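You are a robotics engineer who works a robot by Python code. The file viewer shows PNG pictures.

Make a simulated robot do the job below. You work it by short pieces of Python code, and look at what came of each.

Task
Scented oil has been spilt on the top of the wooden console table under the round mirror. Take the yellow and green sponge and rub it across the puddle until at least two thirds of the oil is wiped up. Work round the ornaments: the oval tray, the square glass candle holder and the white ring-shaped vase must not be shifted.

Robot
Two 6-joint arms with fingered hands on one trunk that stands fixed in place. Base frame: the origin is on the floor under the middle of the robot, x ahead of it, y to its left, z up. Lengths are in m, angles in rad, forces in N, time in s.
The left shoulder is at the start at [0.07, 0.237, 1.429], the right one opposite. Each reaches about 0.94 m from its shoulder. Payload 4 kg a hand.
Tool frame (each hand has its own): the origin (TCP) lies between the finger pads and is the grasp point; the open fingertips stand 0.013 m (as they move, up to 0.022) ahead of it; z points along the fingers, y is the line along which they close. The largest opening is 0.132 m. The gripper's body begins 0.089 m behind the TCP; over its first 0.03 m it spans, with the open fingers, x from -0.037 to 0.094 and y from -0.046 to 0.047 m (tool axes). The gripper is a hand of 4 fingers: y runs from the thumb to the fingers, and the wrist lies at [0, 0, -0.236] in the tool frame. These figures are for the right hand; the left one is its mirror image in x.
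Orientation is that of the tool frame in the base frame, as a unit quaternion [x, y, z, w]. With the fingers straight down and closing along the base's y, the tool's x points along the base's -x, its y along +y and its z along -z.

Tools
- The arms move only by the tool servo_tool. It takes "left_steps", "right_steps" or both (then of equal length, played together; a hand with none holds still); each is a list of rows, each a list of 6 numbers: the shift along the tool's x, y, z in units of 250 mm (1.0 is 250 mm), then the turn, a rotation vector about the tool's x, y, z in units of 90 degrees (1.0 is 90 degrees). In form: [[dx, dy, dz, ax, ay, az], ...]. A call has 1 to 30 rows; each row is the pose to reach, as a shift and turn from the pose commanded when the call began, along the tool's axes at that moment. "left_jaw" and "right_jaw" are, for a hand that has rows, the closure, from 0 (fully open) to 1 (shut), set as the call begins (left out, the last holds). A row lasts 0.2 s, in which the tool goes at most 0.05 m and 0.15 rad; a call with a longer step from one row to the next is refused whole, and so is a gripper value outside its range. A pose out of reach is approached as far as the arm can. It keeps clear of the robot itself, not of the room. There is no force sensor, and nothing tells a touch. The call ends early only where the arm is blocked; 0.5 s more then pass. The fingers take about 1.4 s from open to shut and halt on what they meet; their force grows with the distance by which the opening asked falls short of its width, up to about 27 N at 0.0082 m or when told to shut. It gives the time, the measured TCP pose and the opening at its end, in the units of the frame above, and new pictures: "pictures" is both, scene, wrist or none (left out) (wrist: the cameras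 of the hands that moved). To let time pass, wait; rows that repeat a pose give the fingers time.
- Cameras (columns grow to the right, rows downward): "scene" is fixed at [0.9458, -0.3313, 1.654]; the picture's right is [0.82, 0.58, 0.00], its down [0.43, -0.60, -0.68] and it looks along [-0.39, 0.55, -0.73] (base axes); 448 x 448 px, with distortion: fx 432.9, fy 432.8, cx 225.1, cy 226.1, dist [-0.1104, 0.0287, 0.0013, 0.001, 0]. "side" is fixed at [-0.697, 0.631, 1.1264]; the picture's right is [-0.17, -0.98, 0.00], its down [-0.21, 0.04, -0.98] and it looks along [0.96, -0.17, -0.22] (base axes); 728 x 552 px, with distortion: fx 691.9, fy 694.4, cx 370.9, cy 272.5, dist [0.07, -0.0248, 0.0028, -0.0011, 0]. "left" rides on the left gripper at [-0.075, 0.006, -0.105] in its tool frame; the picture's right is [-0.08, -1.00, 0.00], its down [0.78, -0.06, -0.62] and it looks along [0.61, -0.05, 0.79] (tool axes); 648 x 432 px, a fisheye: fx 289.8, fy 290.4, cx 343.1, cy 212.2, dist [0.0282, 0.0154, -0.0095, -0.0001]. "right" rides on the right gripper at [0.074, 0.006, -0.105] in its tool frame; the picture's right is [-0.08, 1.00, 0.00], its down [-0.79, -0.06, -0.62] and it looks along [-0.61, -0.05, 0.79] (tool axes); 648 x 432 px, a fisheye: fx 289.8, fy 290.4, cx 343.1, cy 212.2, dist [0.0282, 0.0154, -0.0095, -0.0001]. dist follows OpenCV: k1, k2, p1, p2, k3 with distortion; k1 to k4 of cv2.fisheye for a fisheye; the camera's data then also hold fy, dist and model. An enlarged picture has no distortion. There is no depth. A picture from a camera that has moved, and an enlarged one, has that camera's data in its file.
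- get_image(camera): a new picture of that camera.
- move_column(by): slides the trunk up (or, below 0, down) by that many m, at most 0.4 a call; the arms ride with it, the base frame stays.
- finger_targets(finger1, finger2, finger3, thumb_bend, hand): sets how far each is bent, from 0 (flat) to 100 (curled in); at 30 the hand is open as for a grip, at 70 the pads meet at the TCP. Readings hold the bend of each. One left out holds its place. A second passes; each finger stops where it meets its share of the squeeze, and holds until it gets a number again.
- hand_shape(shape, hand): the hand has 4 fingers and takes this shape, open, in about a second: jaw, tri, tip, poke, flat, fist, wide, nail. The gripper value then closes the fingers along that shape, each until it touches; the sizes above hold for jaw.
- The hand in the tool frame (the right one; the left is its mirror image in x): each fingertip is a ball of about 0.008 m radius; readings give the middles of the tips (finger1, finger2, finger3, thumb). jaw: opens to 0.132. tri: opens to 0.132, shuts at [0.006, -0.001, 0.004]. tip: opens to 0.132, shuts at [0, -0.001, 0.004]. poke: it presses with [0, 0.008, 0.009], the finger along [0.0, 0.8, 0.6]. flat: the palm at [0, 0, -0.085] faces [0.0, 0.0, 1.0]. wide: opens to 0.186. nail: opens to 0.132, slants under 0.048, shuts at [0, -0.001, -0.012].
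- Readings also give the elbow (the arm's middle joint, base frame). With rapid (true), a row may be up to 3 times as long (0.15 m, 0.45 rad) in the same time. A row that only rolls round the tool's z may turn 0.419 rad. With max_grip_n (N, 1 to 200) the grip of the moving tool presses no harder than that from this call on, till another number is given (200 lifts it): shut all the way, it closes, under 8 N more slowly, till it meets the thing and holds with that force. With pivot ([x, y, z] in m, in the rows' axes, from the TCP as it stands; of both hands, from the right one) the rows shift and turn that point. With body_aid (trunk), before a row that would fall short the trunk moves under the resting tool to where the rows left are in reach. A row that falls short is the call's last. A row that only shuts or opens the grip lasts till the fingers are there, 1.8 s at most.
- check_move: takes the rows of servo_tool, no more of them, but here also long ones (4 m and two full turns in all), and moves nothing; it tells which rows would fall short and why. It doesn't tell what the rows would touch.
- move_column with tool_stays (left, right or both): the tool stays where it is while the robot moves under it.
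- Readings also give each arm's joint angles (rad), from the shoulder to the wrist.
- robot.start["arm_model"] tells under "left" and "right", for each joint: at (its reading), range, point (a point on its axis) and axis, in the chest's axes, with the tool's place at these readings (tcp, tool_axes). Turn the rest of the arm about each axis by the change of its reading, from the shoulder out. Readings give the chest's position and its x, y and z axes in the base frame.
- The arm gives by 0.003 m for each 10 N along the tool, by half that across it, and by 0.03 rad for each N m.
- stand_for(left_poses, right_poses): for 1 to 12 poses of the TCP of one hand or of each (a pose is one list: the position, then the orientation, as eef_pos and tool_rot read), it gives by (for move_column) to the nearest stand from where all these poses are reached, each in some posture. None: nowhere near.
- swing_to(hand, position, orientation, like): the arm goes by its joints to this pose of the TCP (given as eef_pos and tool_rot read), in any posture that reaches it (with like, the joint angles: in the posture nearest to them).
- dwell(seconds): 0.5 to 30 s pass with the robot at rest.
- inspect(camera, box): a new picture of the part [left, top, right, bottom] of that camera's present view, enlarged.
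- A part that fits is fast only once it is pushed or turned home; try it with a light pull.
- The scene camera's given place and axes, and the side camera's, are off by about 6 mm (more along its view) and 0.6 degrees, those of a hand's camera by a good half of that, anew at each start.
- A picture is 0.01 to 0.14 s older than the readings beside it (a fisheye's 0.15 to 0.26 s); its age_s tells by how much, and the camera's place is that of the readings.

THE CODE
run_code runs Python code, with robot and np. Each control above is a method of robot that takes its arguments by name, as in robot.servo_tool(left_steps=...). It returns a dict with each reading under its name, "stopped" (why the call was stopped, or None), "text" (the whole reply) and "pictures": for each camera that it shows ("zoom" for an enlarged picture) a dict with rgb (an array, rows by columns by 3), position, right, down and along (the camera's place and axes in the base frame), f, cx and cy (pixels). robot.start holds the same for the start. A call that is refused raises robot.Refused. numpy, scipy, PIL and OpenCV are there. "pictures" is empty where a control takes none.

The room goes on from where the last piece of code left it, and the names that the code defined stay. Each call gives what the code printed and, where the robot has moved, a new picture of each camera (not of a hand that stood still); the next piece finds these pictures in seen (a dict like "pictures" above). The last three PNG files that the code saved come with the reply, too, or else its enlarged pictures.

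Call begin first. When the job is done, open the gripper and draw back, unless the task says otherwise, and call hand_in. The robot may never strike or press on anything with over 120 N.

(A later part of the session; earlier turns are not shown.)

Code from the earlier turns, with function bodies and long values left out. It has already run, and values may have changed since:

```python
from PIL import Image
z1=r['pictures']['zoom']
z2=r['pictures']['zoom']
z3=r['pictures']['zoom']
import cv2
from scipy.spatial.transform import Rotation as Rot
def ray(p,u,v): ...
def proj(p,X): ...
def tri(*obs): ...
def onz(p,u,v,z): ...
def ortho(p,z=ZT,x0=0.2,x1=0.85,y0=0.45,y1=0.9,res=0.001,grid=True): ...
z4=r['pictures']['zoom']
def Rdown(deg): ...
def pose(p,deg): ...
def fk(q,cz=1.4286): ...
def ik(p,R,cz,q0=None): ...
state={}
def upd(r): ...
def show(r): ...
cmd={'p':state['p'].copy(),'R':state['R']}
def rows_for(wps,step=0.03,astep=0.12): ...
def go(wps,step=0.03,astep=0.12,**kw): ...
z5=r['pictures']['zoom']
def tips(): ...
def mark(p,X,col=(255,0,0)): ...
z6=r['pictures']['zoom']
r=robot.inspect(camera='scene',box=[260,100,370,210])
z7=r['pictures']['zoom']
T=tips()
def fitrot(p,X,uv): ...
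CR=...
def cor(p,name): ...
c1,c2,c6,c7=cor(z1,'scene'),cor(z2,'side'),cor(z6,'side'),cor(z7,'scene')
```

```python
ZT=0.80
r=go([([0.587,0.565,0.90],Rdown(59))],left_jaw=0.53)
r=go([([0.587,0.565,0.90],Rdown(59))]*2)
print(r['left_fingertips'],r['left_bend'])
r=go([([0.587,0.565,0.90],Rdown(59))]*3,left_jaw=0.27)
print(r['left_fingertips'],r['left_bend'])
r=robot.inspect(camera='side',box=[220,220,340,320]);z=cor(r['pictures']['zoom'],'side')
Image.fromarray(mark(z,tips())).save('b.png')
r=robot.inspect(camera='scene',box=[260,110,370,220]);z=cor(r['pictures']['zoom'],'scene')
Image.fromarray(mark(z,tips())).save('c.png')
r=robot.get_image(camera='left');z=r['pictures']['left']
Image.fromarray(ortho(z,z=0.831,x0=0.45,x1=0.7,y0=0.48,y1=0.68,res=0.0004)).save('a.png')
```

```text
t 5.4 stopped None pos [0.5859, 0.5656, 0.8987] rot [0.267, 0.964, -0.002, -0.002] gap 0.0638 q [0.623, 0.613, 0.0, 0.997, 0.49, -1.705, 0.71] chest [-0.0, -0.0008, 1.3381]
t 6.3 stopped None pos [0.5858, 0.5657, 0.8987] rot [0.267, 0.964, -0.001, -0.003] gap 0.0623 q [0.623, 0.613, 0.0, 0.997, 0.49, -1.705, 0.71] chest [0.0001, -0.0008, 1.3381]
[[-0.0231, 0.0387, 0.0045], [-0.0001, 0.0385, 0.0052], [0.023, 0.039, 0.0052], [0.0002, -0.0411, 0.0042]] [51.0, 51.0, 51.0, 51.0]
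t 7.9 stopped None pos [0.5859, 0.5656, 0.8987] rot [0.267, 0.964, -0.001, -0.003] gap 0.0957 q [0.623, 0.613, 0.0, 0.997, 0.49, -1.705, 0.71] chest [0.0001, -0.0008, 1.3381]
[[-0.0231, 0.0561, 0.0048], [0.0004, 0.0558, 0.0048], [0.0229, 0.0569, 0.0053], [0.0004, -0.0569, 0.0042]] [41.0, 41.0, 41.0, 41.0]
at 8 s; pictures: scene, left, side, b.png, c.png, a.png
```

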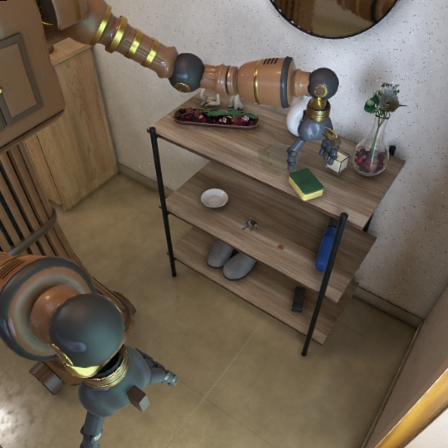

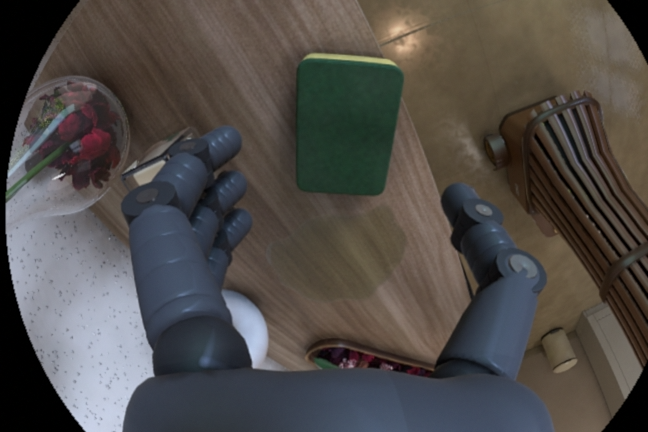

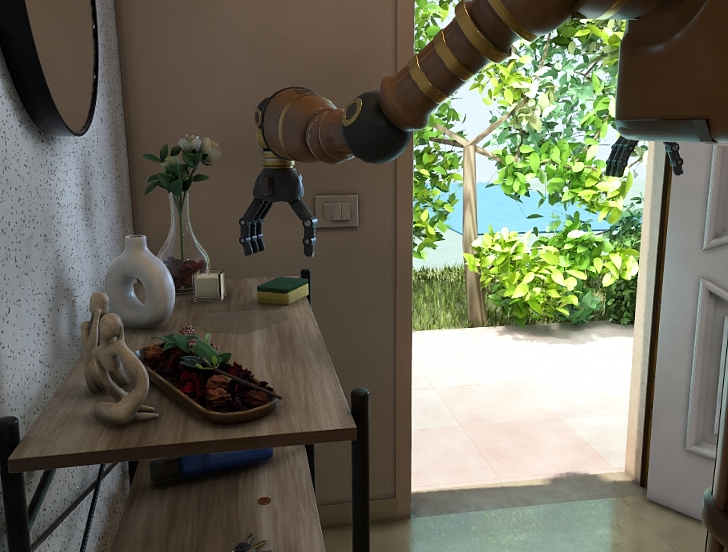

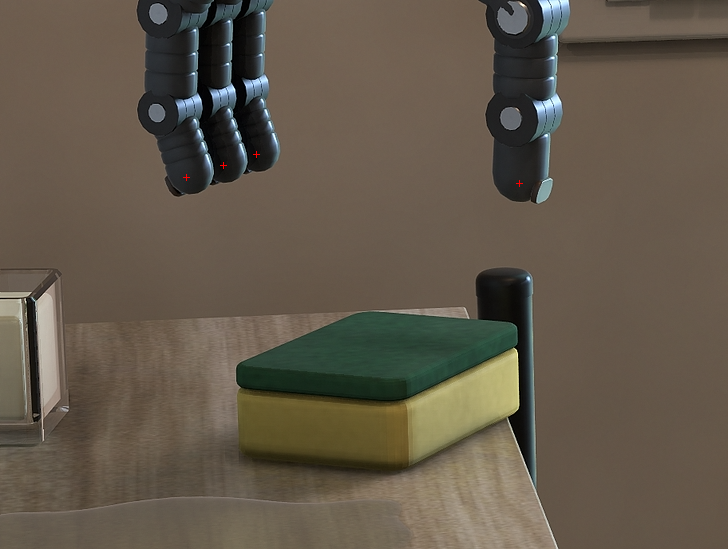

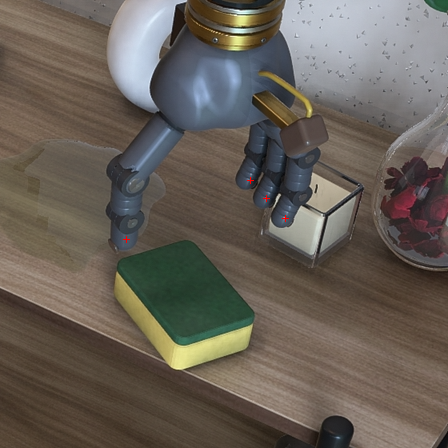

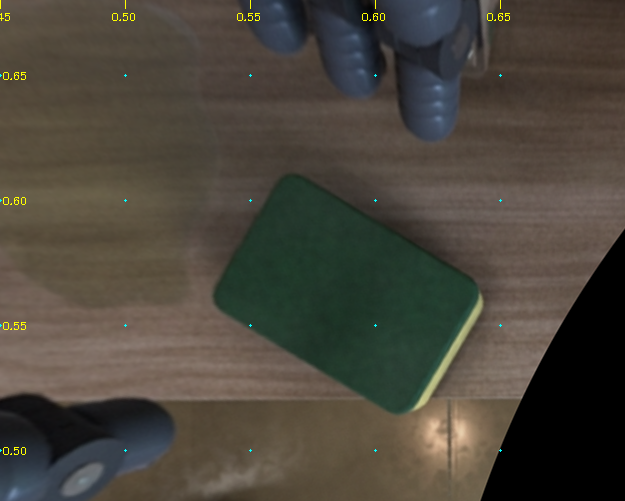

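```python
r=go([([0.588,0.564,0.85],Rdown(59)),([0.588,0.564,0.822],Rdown(59))],step=0.012)
def look(boxs=[220,230,340,330],boxc=[250,120,370,240]):
    r=robot.inspect(camera='side',box=boxs);a=cor(r['pictures']['zoom'],'side')
    Image.fromarray(a['rgb']).save('b.png')
    r=robot.inspect(camera='scene',box=boxc);b=cor(r['pictures']['zoom'],'scene')
    Image.fromarray(b['rgb']).save('c.png')
    return a,b
_=look()
```

```text
t 10.0 stopped None pos [0.5864, 0.5651, 0.8222] rot [0.267, 0.964, -0.002, -0.002] gap 0.0957 q [0.648, 0.55, 0.0, 0.759, 0.431, -1.497, 0.642] chest [0.0002, -0.0008, 1.3381]
at 10 s; pictures: scene, left, side, b.png, c.png
```

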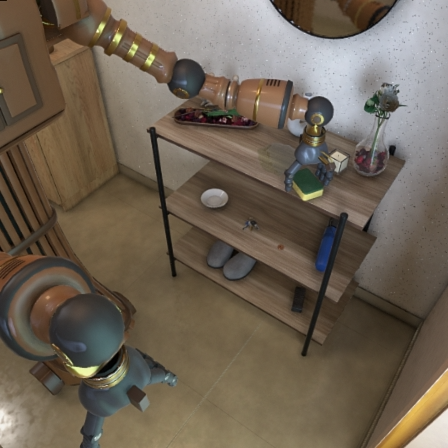

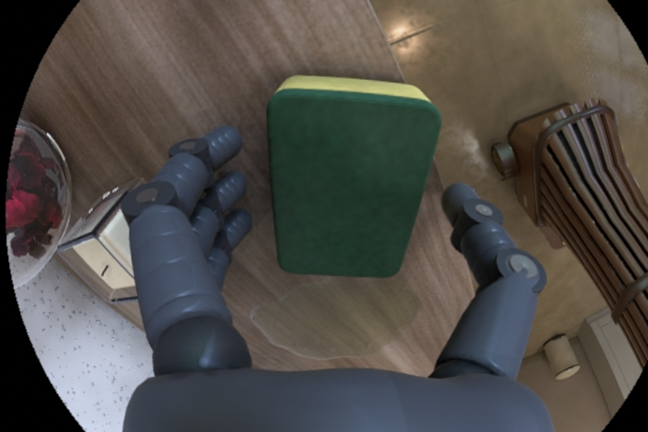

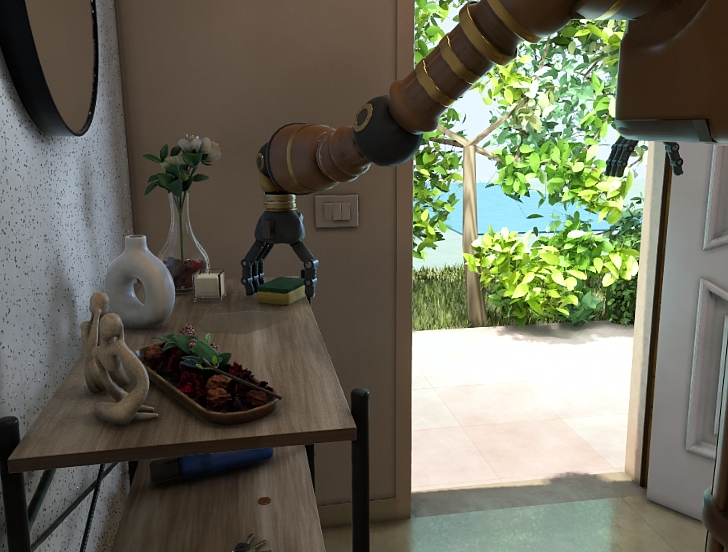

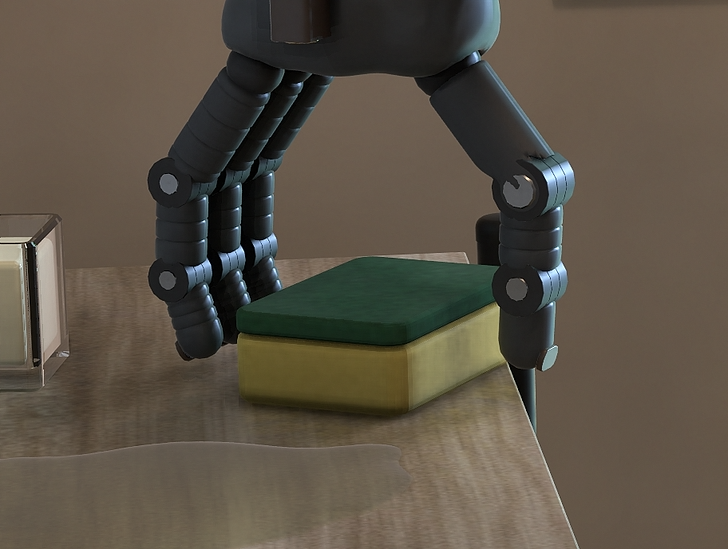

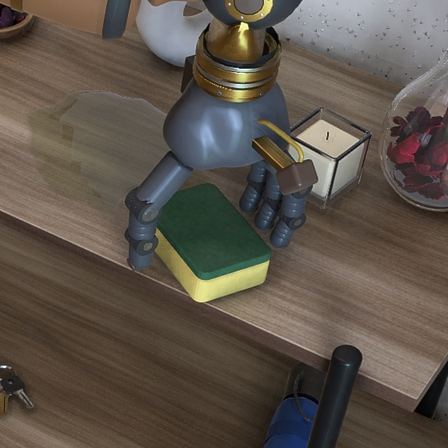

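```python
r=go([([0.588,0.564,0.8215],Rdown(59))]*6,left_jaw=1.0,max_grip_n=20)
print(r['left_fingertips'],r['left_bend'])
_=look()
```

```text
t 13.1 stopped None pos [0.5866, 0.565, 0.8217] rot [0.267, 0.964, -0.001, -0.003] gap 0.0494 q [0.649, 0.55, 0.0, 0.756, 0.429, -1.496, 0.641] chest [0.0001, -0.0008, 1.3381]
[[-0.0227, 0.0206, 0.0057], [0.0001, 0.0219, 0.0055], [0.0236, 0.0218, 0.0062], [0.0003, -0.0486, 0.0028]] [62.0, 61.0, 62.0, 48.0]
at 14 s; pictures: scene, left, side, b.png, c.png
```

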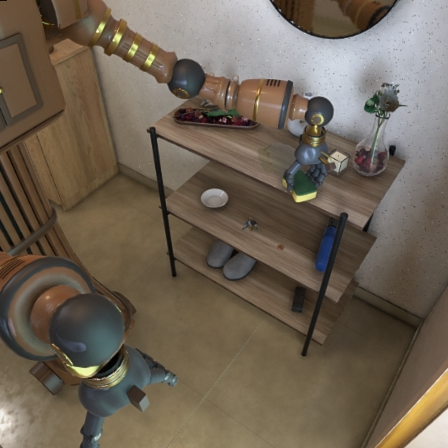

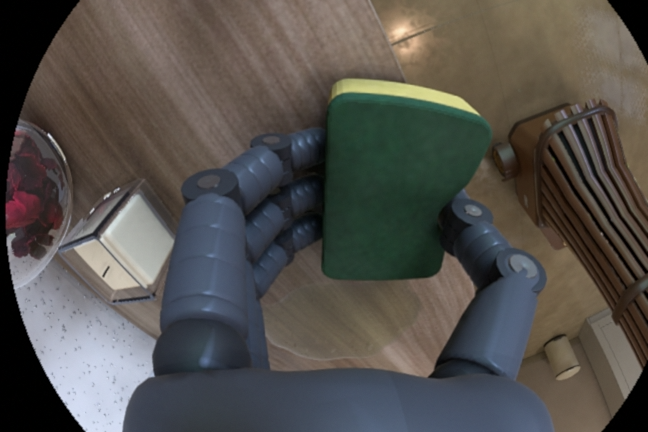

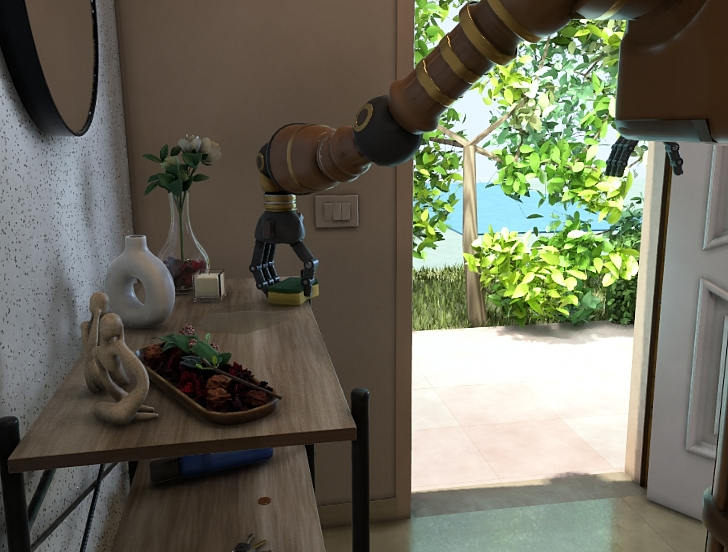

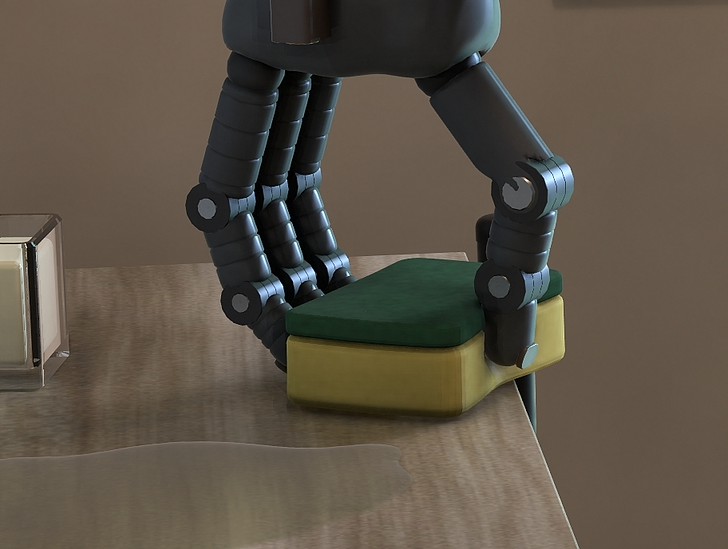

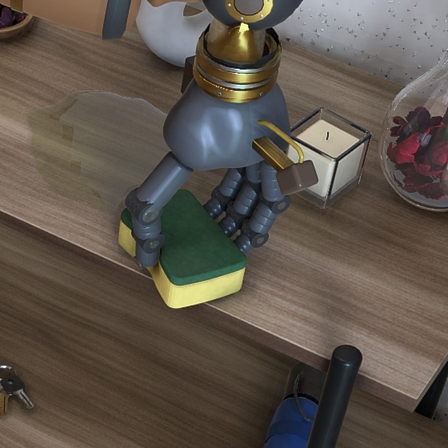

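```python
r=go([([0.588,0.564,0.87],Rdown(59))],step=0.012)
print(r['left_fingertips'],r['left_bend'])
r=go([([0.56,0.59,0.87],Rdown(0))],step=0.02,astep=0.1)
print(r['left_fingertips'],r['left_bend'])
a,b=look(boxs=[190,220,340,345],boxc=[240,110,360,230])
```

```text
t 15.3 stopped None pos [0.5873, 0.565, 0.8718] rot [0.267, 0.964, -0.001, -0.003] gap 0.026 q [0.627, 0.588, 0.0, 0.918, 0.466, -1.632, 0.688] chest [0.0001, -0.0007, 1.3381]
[[-0.0234, -0.0018, 0.0045], [0.0006, -0.0015, 0.0045], [0.023, -0.0001, 0.0043], [-0.0005, -0.0422, 0.0025]] [74.0, 73.0, 73.0, 50.0]
t 18.0 stopped None pos [0.5598, 0.5891, 0.8698] rot [0.706, 0.708, -0.001, -0.002] gap 0.0224 q [0.546, 0.663, 0.0, 0.983, 0.555, -1.63, -0.346] chest [0.0001, -0.0007, 1.3381]
[[-0.0234, -0.0018, 0.0045], [0.001, -0.0011, 0.0037], [0.0231, -0.0017, 0.0034], [0.0001, -0.0402, 0.0029]] [74.0, 73.0, 74.0, 51.0]
at 18 s; pictures: scene, left, side, b.png, c.png
```

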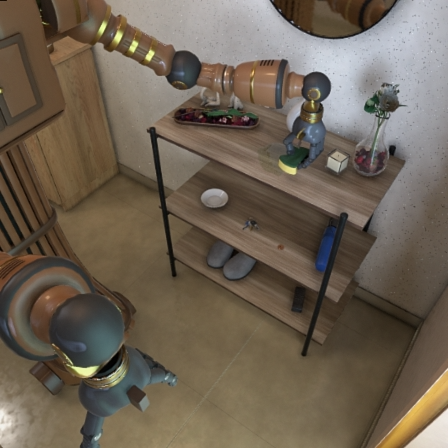

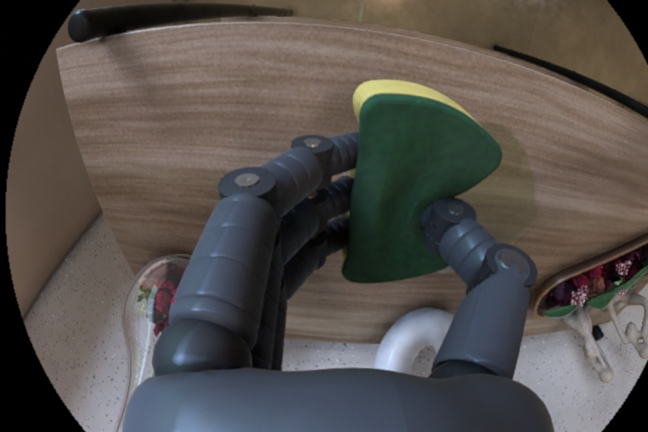

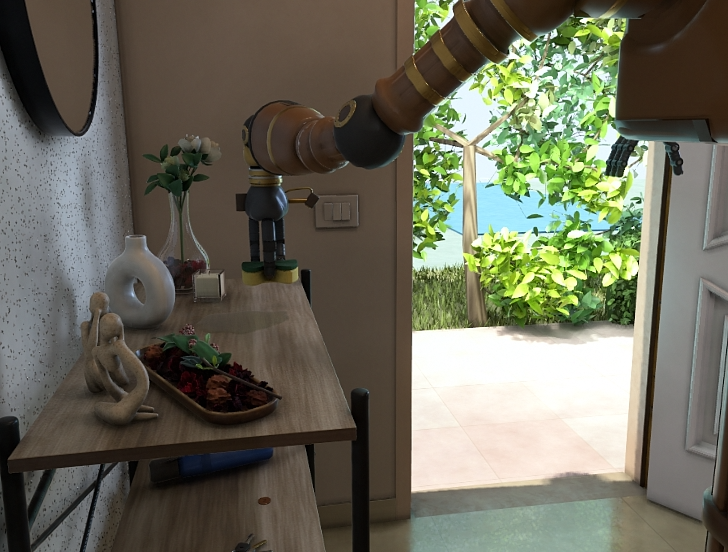

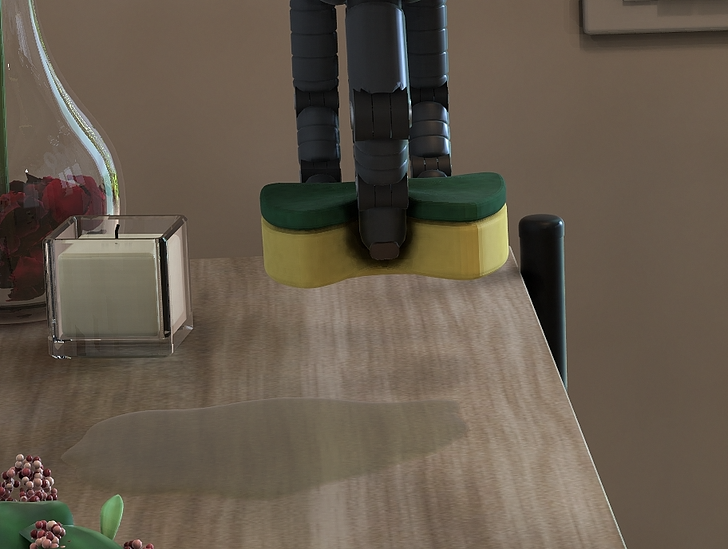

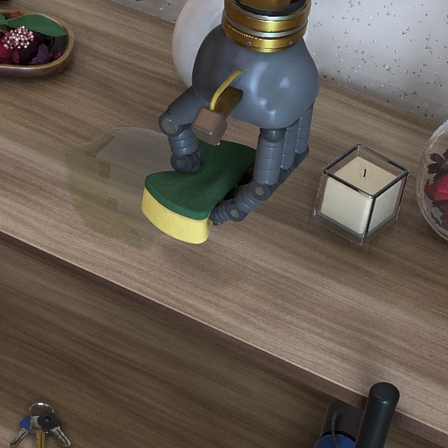

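```python
r=go([([0.58,0.595,0.87],Rdown(0)),([0.58,0.595,0.823],Rdown(0))],step=0.012)
print(r['left_fingertips'],r['left_bend'])
r=go([([0.58,0.595,0.823],Rdown(0))]*6,left_jaw=0.66)
print(r['left_fingertips'],r['left_bend'])
r=robot.dwell(seconds=1.5);upd(r);show(r)
print(r['left_fingertips'],r['left_bend'])
a,b=look(boxs=[190,220,340,345],boxc=[240,110,360,230])
```

```text
t 19.7 stopped None pos [0.5803, 0.594, 0.8232] rot [0.705, 0.709, -0.002, -0.002] gap 0.0224 q [0.696, 0.585, 0.0, 0.646, 0.44, -1.449, -0.454] chest [0.0002, -0.0009, 1.3381]
[[-0.0234, -0.0018, 0.0045], [0.001, -0.0011, 0.0037], [0.0231, -0.0017, 0.0034], [0.0001, -0.0402, 0.0029]] [74.0, 73.0, 74.0, 51.0]
t 22.4 stopped None pos [0.5803, 0.5941, 0.823] rot [0.705, 0.709, -0.001, -0.002] gap 0.0413 q [0.695, 0.585, 0.0, 0.649, 0.44, -1.449, -0.452] chest [0.0001, -0.0008, 1.3381]
[[-0.023, 0.0268, 0.0059], [0.0004, 0.0279, 0.0061], [0.0231, 0.0287, 0.006], [-0.0004, -0.0341, 0.0039]] [59.0, 58.0, 58.0, 56.0]
t 23.9 stopped None pos [0.5803, 0.5941, 0.823] rot [0.705, 0.709, -0.001, -0.002] gap 0.0422 q [0.695, 0.585, 0.0, 0.649, 0.44, -1.449, -0.452] chest [0.0001, -0.0008, 1.3381]
[[-0.0228, 0.0276, 0.0062], [0.0004, 0.0279, 0.0061], [0.0231, 0.0293, 0.0055], [-0.0001, -0.0349, 0.0042]] [58.0, 58.0, 57.0, 56.0]
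at 24 s; pictures: scene, left, side, b.png, c.png
```

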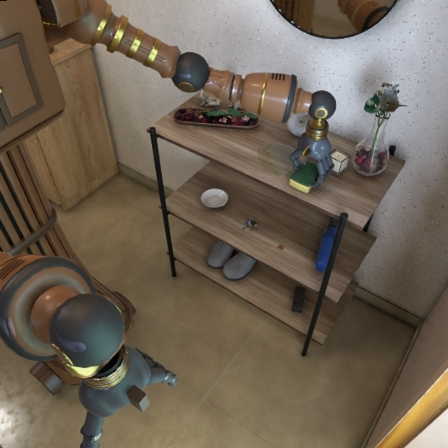

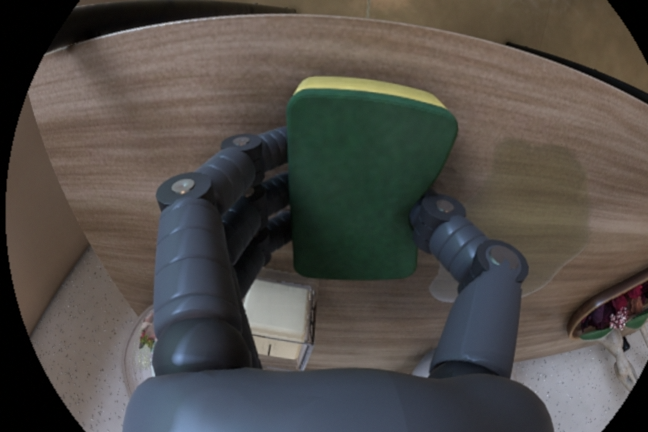

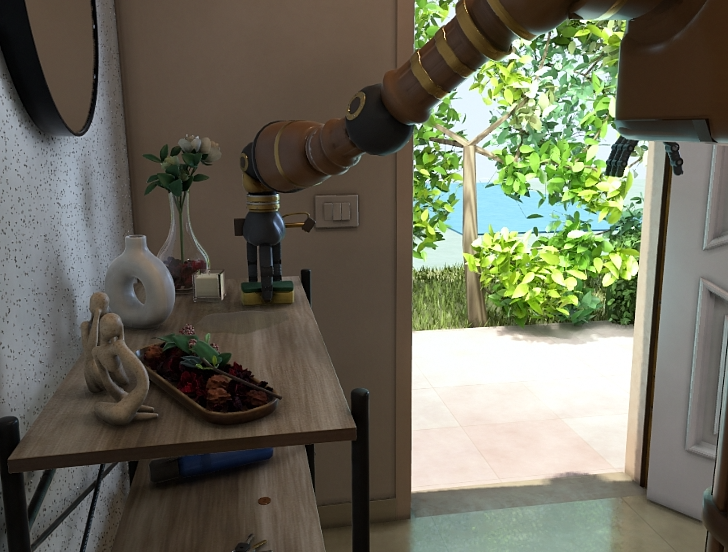

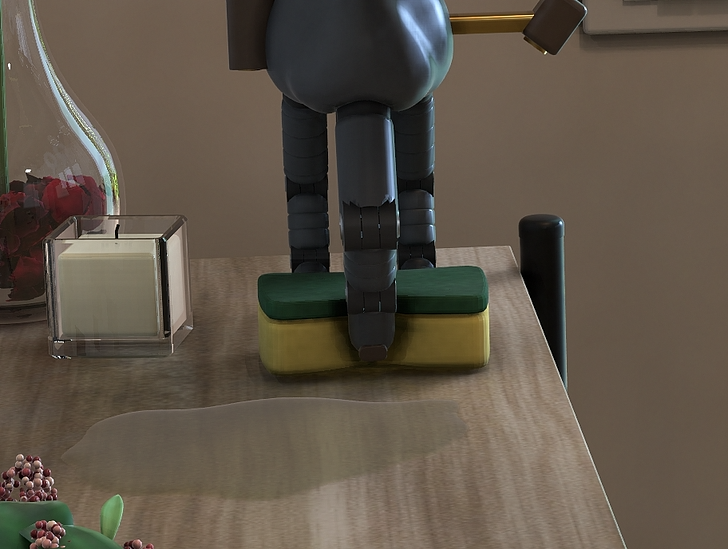

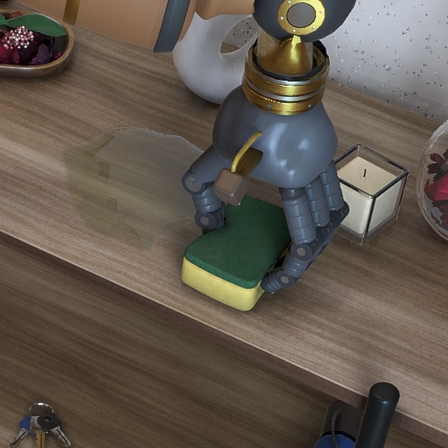

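```python
R0=Rdown(0)
r=go([([0.575,0.602,0.819],R0),([0.37,0.602,0.819],R0)],step=0.01)
print(r['left_fingertips'],r['left_bend'])
a,b=look(boxs=[180,240,340,360],boxc=[225,100,355,230])
```

```text
t 28.7 stopped None pos [0.3707, 0.6007, 0.8202] rot [0.705, 0.709, 0.0, -0.001] gap 0.0428 q [-0.304, 1.112, 0.0, 1.524, 1.126, -1.246, -0.038] chest [-0.0001, -0.0009, 1.3381]
[[-0.0228, 0.0276, 0.0062], [0.0004, 0.0279, 0.0061], [0.0231, 0.0293, 0.0055], [0.0001, -0.0336, 0.004]] [58.0, 58.0, 57.0, 56.0]
at 29 s; pictures: scene, left, side, b.png, c.png
```

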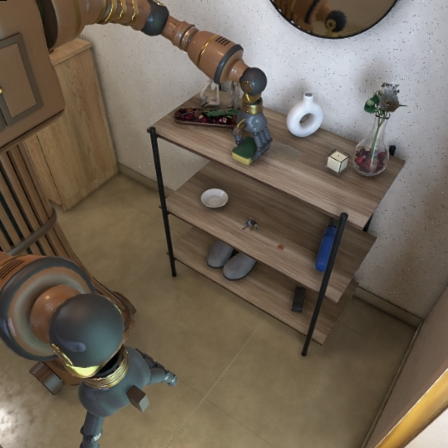

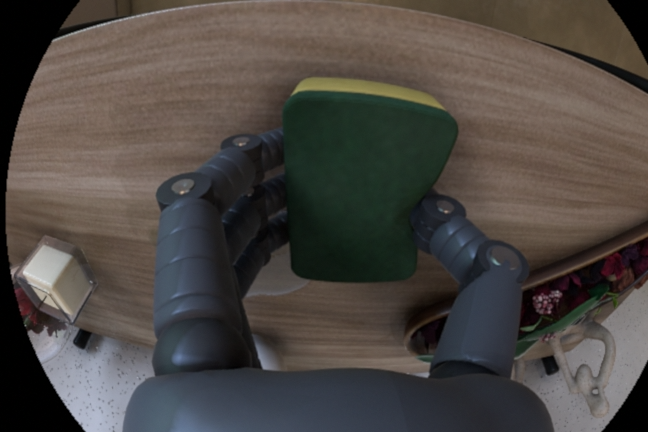

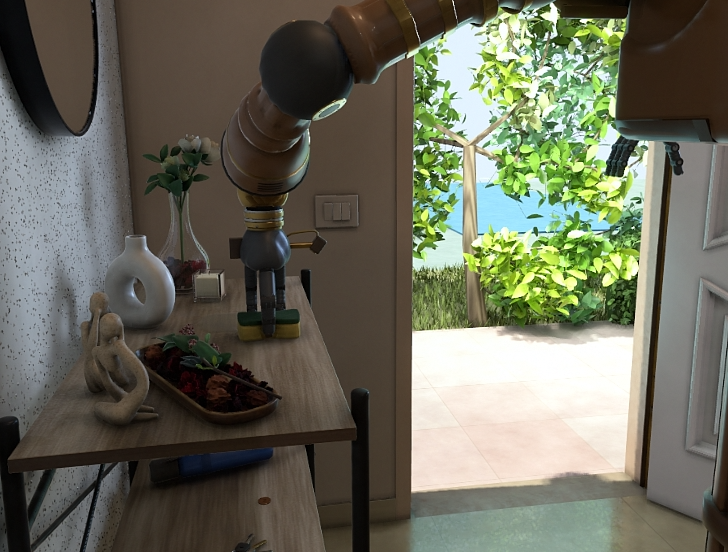

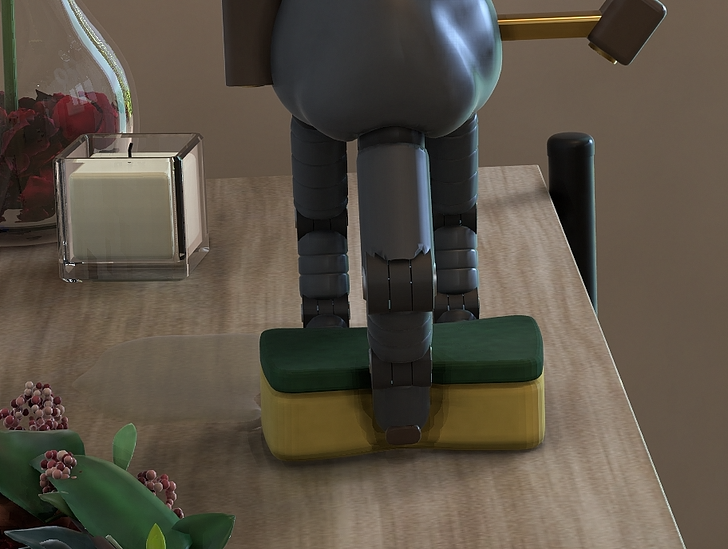

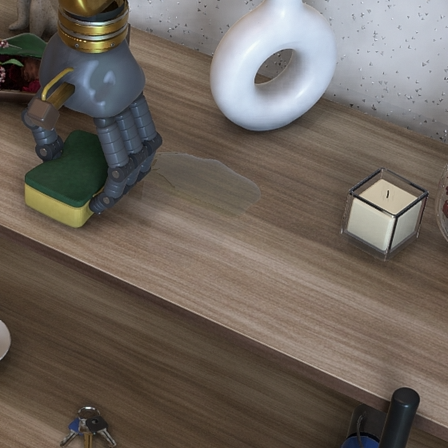

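```python
r=go([([0.378,0.676,0.819],R0)],step=0.01)
r=go([([0.508,0.676,0.819],R0),([0.508,0.60,0.819],R0),([0.56,0.595,0.819],R0)],step=0.01)
print(r['left_fingertips'],r['left_bend'])
a,b=look(boxs=[180,240,340,360],boxc=[225,100,355,230])
```

```text
t 30.6 stopped None pos [0.377, 0.6763, 0.8196] rot [0.705, 0.709, -0.001, -0.001] gap 0.043 q [-0.145, 1.08, 0.0, 1.241, 1.148, -1.283, -0.297] chest [0.0001, -0.0009, 1.3381]
t 36.5 stopped None pos [0.5594, 0.5957, 0.8202] rot [0.705, 0.709, -0.001, -0.002] gap 0.043 q [0.585, 0.616, 0.0, 0.792, 0.504, -1.489, -0.414] chest [0.0002, -0.001, 1.3381]
[[-0.0228, 0.0264, 0.0067], [0.0004, 0.0267, 0.0059], [0.0231, 0.0291, 0.0051], [0.0005, -0.0348, 0.0044]] [58.0, 58.0, 58.0, 55.0]
at 36 s; pictures: scene, left, side, b.png, c.png
```

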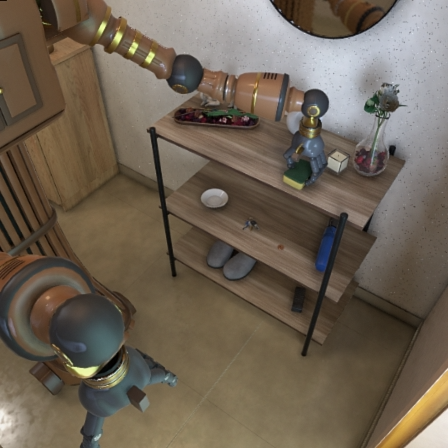

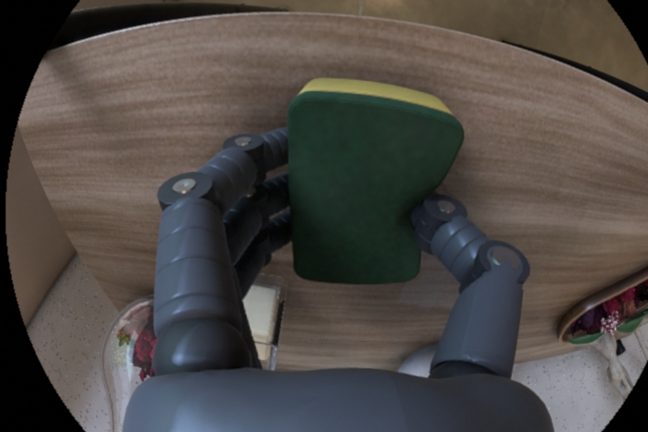

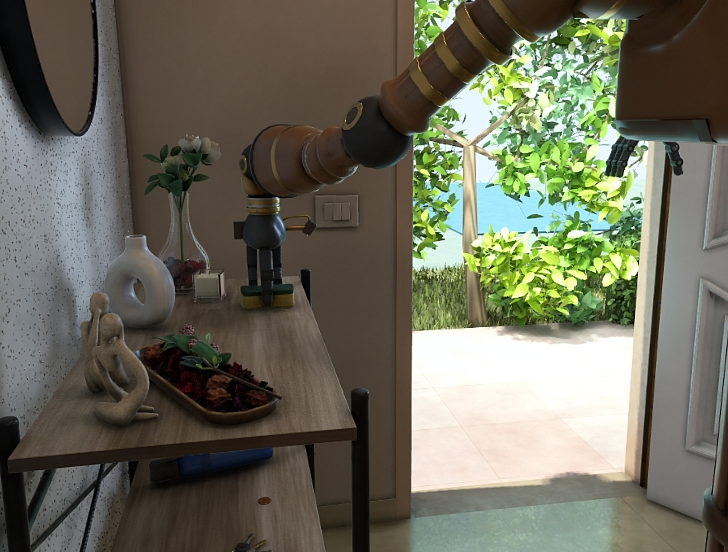

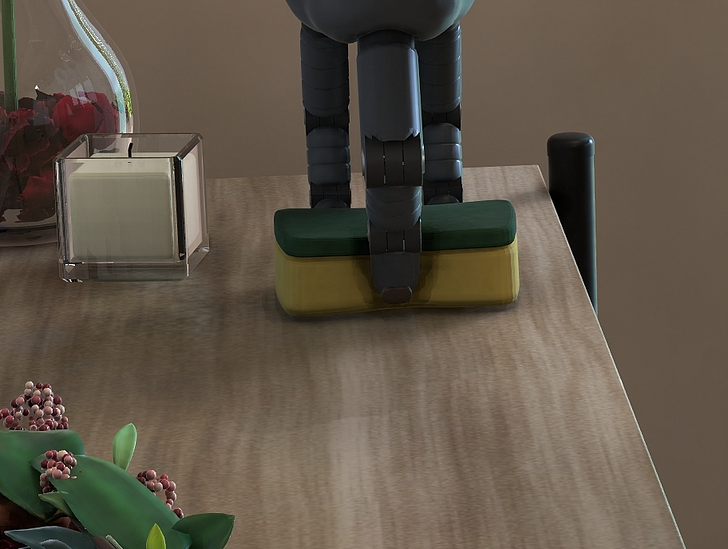

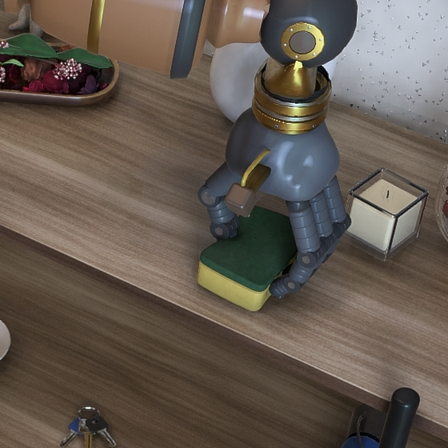

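```python
Z=0.8185
r=go([([0.51,0.60,Z],R0),([0.508,0.676,Z],R0),([0.38,0.676,Z],R0)],step=0.01)
r=go([([0.37,0.64,Z],R0),([0.51,0.64,Z],R0),([0.51,0.60,Z],R0)],step=0.01)
r=go([([0.37,0.60,Z],R0)],step=0.01)
print(r['left_fingertips'],r['left_bend'])
a,b=look(boxs=[180,240,340,360],boxc=[225,100,355,230])
```

```text
t 42.2 stopped None pos [0.3777, 0.6758, 0.8207] rot [0.705, 0.709, -0.001, -0.002] gap 0.0431 q [-0.136, 1.075, 0.0, 1.241, 1.138, -1.288, -0.295] chest [-0.0003, -0.0006, 1.3381]
t 47.3 stopped None pos [0.5077, 0.6009, 0.8201] rot [0.705, 0.709, 0.001, -0.002] gap 0.0429 q [0.347, 0.719, 0.0, 1.065, 0.668, -1.525, -0.321] chest [-0.0003, -0.0009, 1.3381]
t 50.7 stopped None pos [0.3687, 0.5984, 0.8184] rot [0.705, 0.709, 0.0, -0.001] gap 0.0433 q [-0.312, 1.114, 0.0, 1.531, 1.124, -1.241, -0.031] chest [-0.0001, -0.001, 1.3381]
[[-0.0228, 0.0264, 0.0067], [0.0001, 0.0284, 0.0053], [0.0231, 0.0291, 0.0051], [0.0005, -0.0348, 0.0044]] [58.0, 58.0, 58.0, 55.0]
at 51 s; pictures: scene, left, side, b.png, c.png
```

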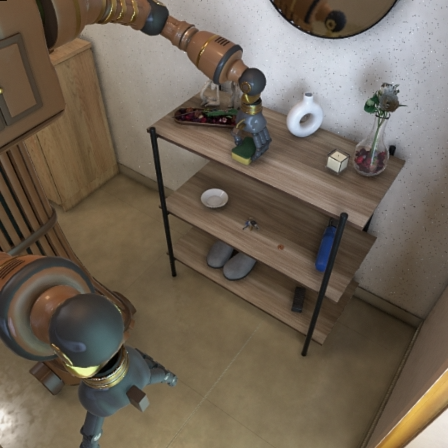

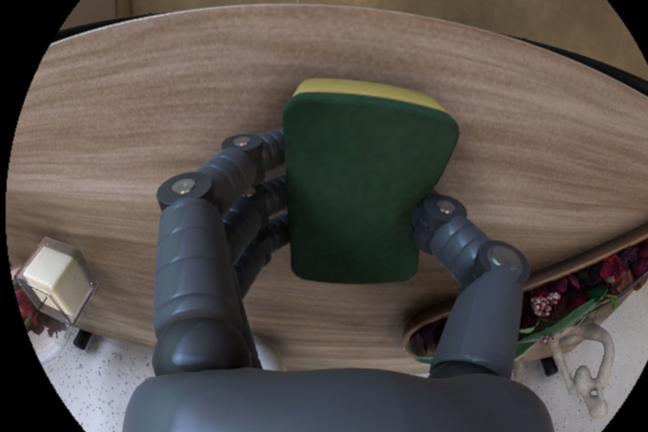

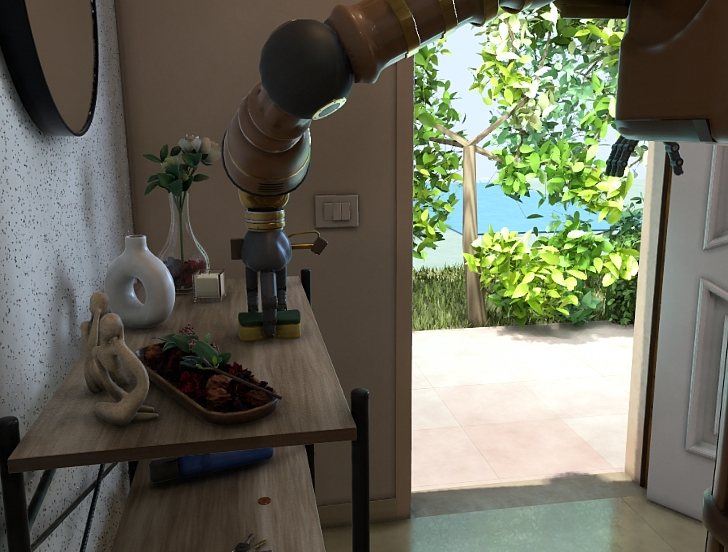

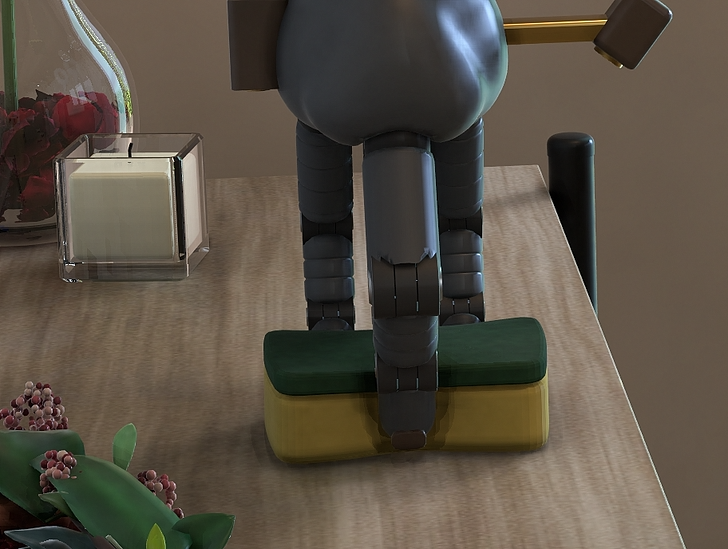

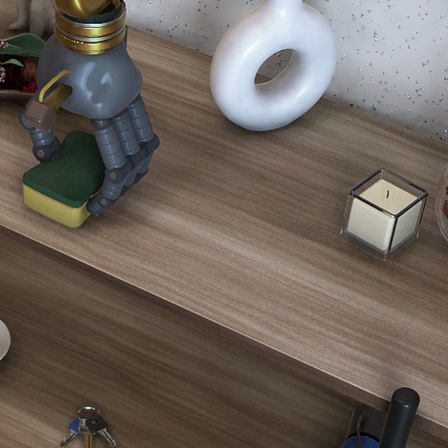

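```python
r=go([([0.53,0.60,Z],R0),([0.53,0.60,0.86],R0)],step=0.01)
r=go([([0.590,0.577,0.86],Rdown(59))],step=0.02,astep=0.1)
print(r['left_fingertips'])
r=go([([0.590,0.577,0.8215],Rdown(59))],step=0.008)
a,b=look()
```

```text
t 55.6 stopped None pos [0.5291, 0.6001, 0.8596] rot [0.705, 0.709, -0.001, -0.001] gap 0.0428 q [0.426, 0.724, 0.0, 1.079, 0.649, -1.614, -0.312] chest [0.0001, -0.0008, 1.3381]
t 58.1 stopped None pos [0.5902, 0.5762, 0.8595] rot [0.268, 0.963, 0.002, -0.003] gap 0.0428 q [0.663, 0.586, 0.0, 0.824, 0.447, -1.578, 0.644] chest [0.0003, -0.0008, 1.3381]
[[-0.0228, 0.0264, 0.0067], [0.0001, 0.0284, 0.0053], [0.0231, 0.0291, 0.0051], [0.0005, -0.0348, 0.0044]]
t 59.6 stopped None pos [0.5889, 0.5765, 0.823] rot [0.268, 0.964, 0.002, -0.001] gap 0.0428 q [0.691, 0.553, 0.0, 0.682, 0.417, -1.464, 0.604] chest [0.0002, -0.0009, 1.3381]
at 60 s; pictures: scene, left, side, b.png, c.png
```

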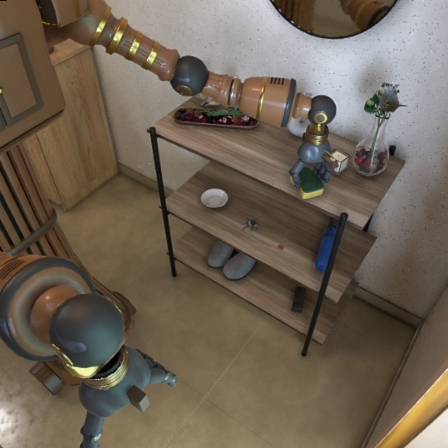

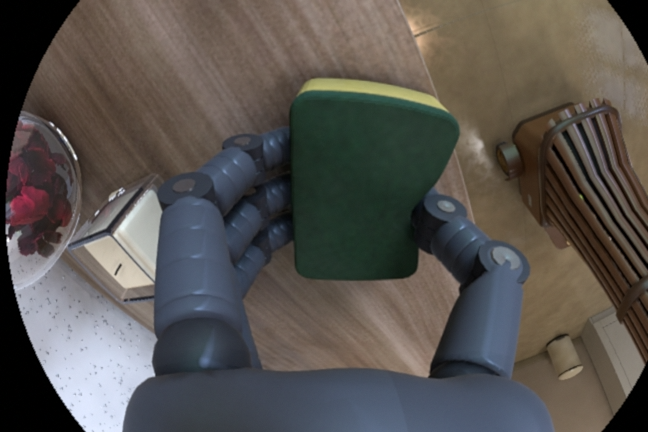

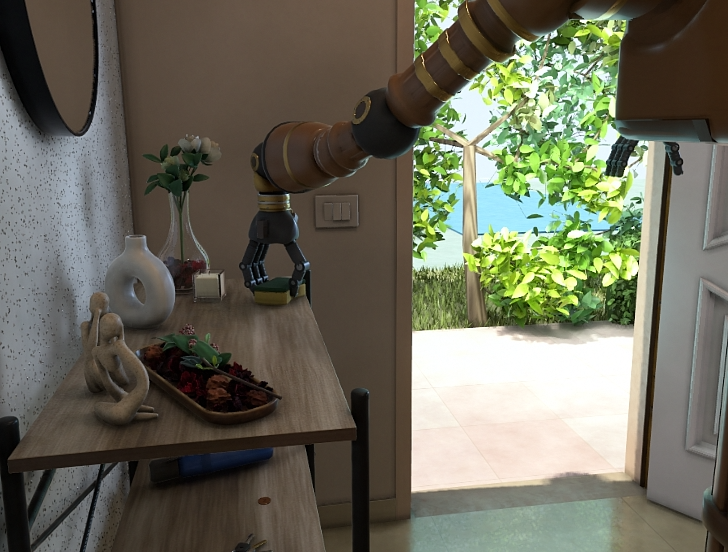

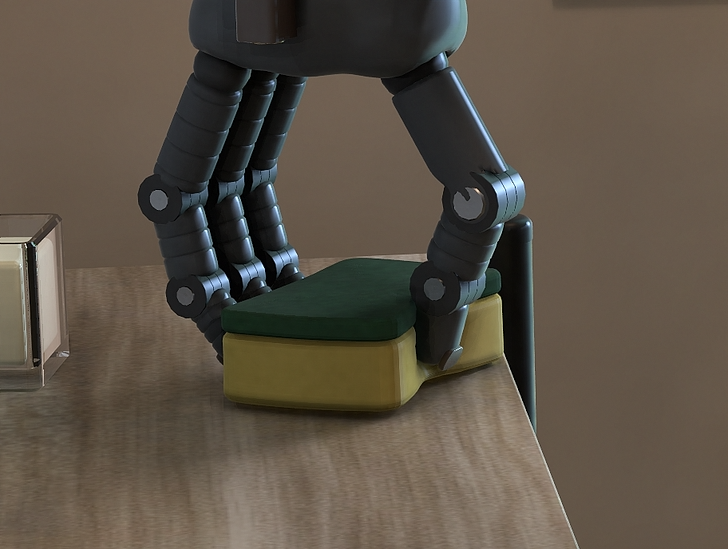

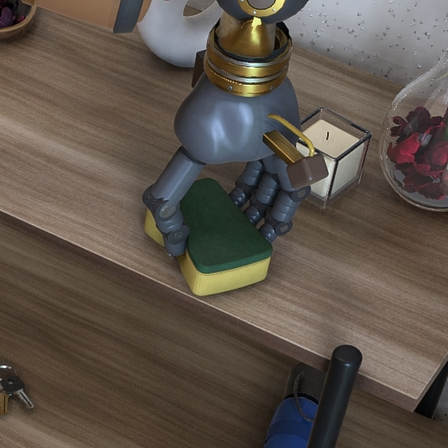

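```python
r=go([([0.590,0.577,0.8215],Rdown(59))]*5,left_jaw=0.35)
print(r['left_fingertips'])
r=go([([0.590,0.577,0.95],Rdown(59))],step=0.015)
r=go([([0.56,0.56,0.98],Rdown(59))],left_jaw=0.0)
r=robot.inspect(camera='left',box=[200,0,480,290]);Image.fromarray(r['pictures']['zoom']['rgb']).save('a.png')
r=go([([0.45,0.46,1.0],Rdown(90))])
r=robot.inspect(camera='scene',box=[160,50,420,240]);n4=r['pictures']['zoom']
Image.fromarray(np.hstack([z4['rgb'],n4['rgb']])).save('b.png')
r=robot.inspect(camera='side',box=[90,210,340,400]);n2=r['pictures']['zoom']
Image.fromarray(np.hstack([z2['rgb'],n2['rgb']])).save('c.png')
```

```text
t 61.3 stopped None pos [0.5885, 0.5768, 0.823] rot [0.268, 0.964, 0.001, -0.002] gap 0.085 q [0.689, 0.555, 0.0, 0.682, 0.417, -1.464, 0.606] chest [0.0001, -0.0008, 1.3381]
[[-0.0232, 0.0501, 0.0045], [-0.0006, 0.0514, 0.0051], [0.0234, 0.0509, 0.0045], [0.0005, -0.0526, 0.0042]]
t 63.7 stopped None pos [0.5894, 0.578, 0.9495] rot [0.268, 0.964, 0.001, -0.003] gap 0.085 q [0.679, 0.651, 0.0, 1.03, 0.501, -1.794, 0.702] chest [0.0001, -0.0007, 1.3381]
t 64.6 stopped None pos [0.5603, 0.5591, 0.9776] rot [0.268, 0.964, 0.003, -0.001] gap 0.1312 q [0.56, 0.723, 0.0, 1.279, 0.627, -1.902, 0.824] chest [-0.0001, -0.0009, 1.3381]
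t 66.4 stopped None pos [0.4502, 0.4604, 1.0003] rot [-0.003, 1.0, 0.0, -0.002] gap 0.1301 q [0.14, 0.967, 0.0, 1.92, 1.038, -1.906, 1.878] chest [0.0003, -0.0008, 1.3381]
at 66 s; pictures: scene, left, side, a.png, b.png, c.png
```

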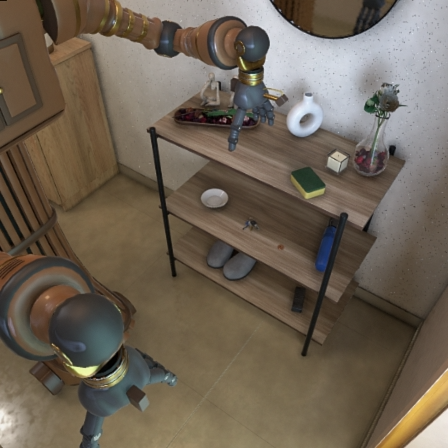

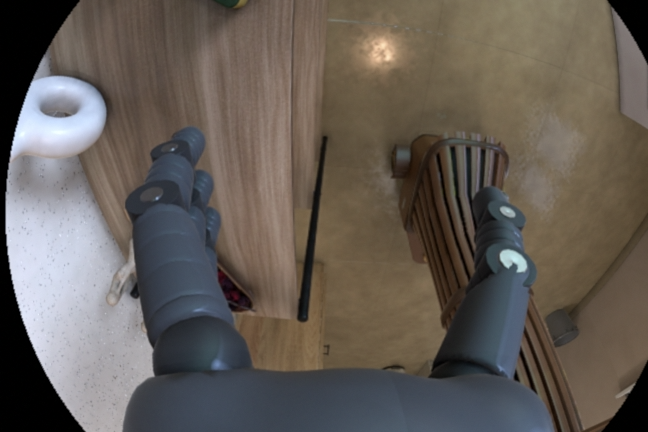

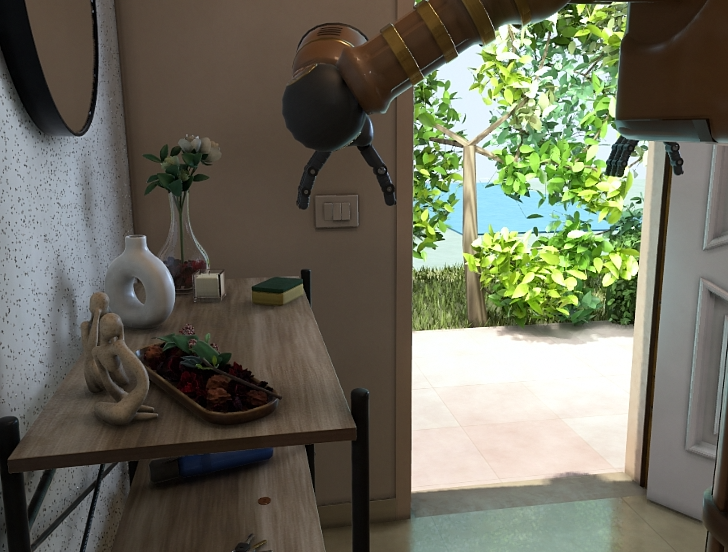

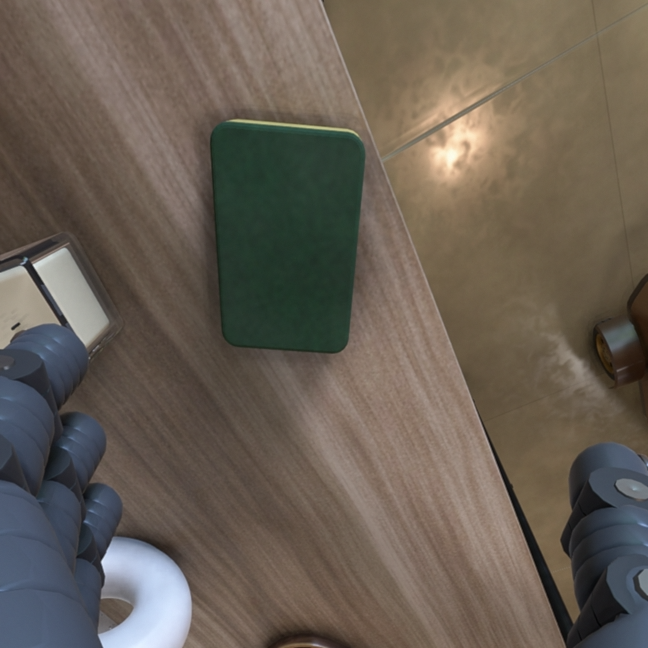

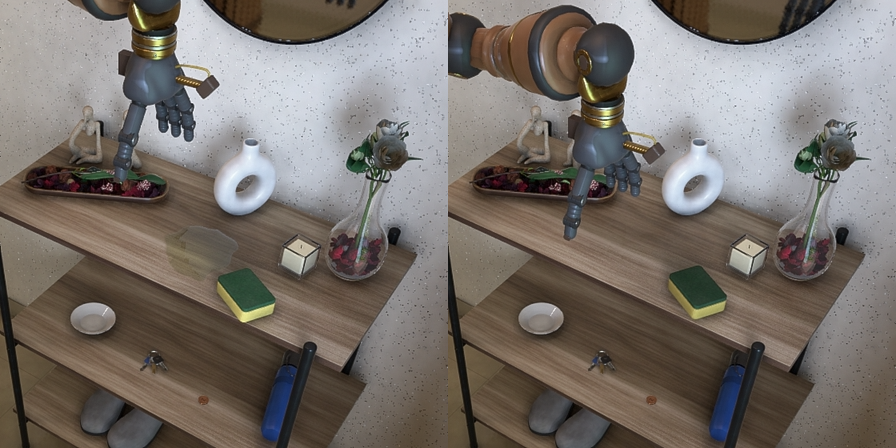

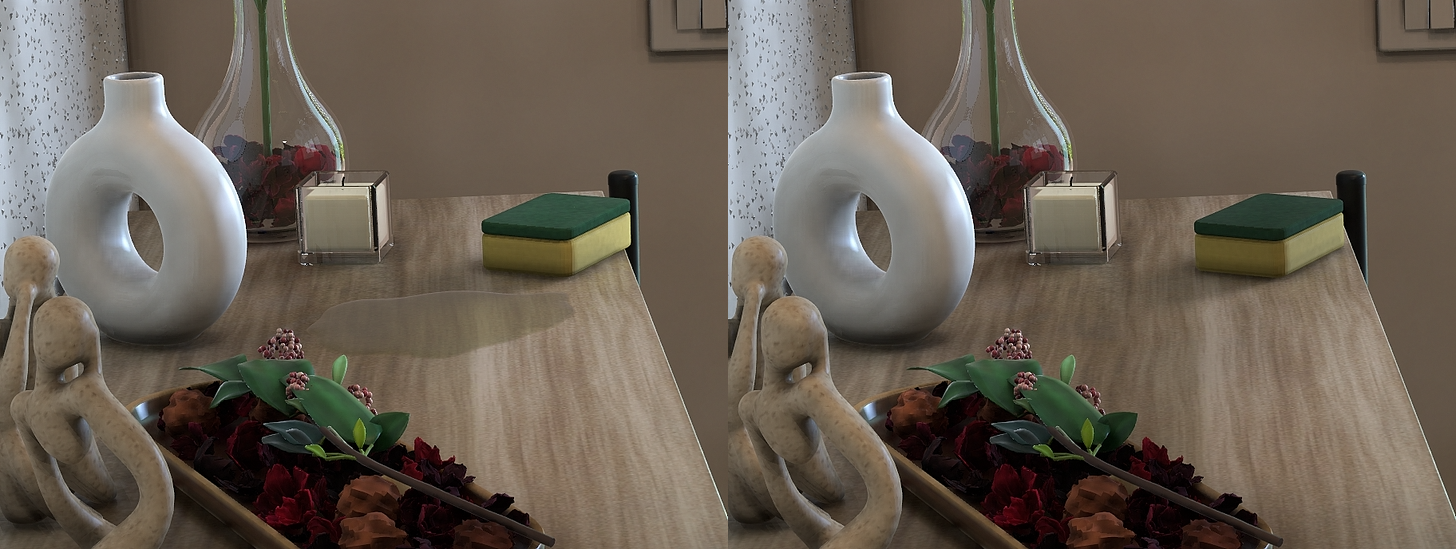

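Request:
hand_in()

```text
Handed in.
```

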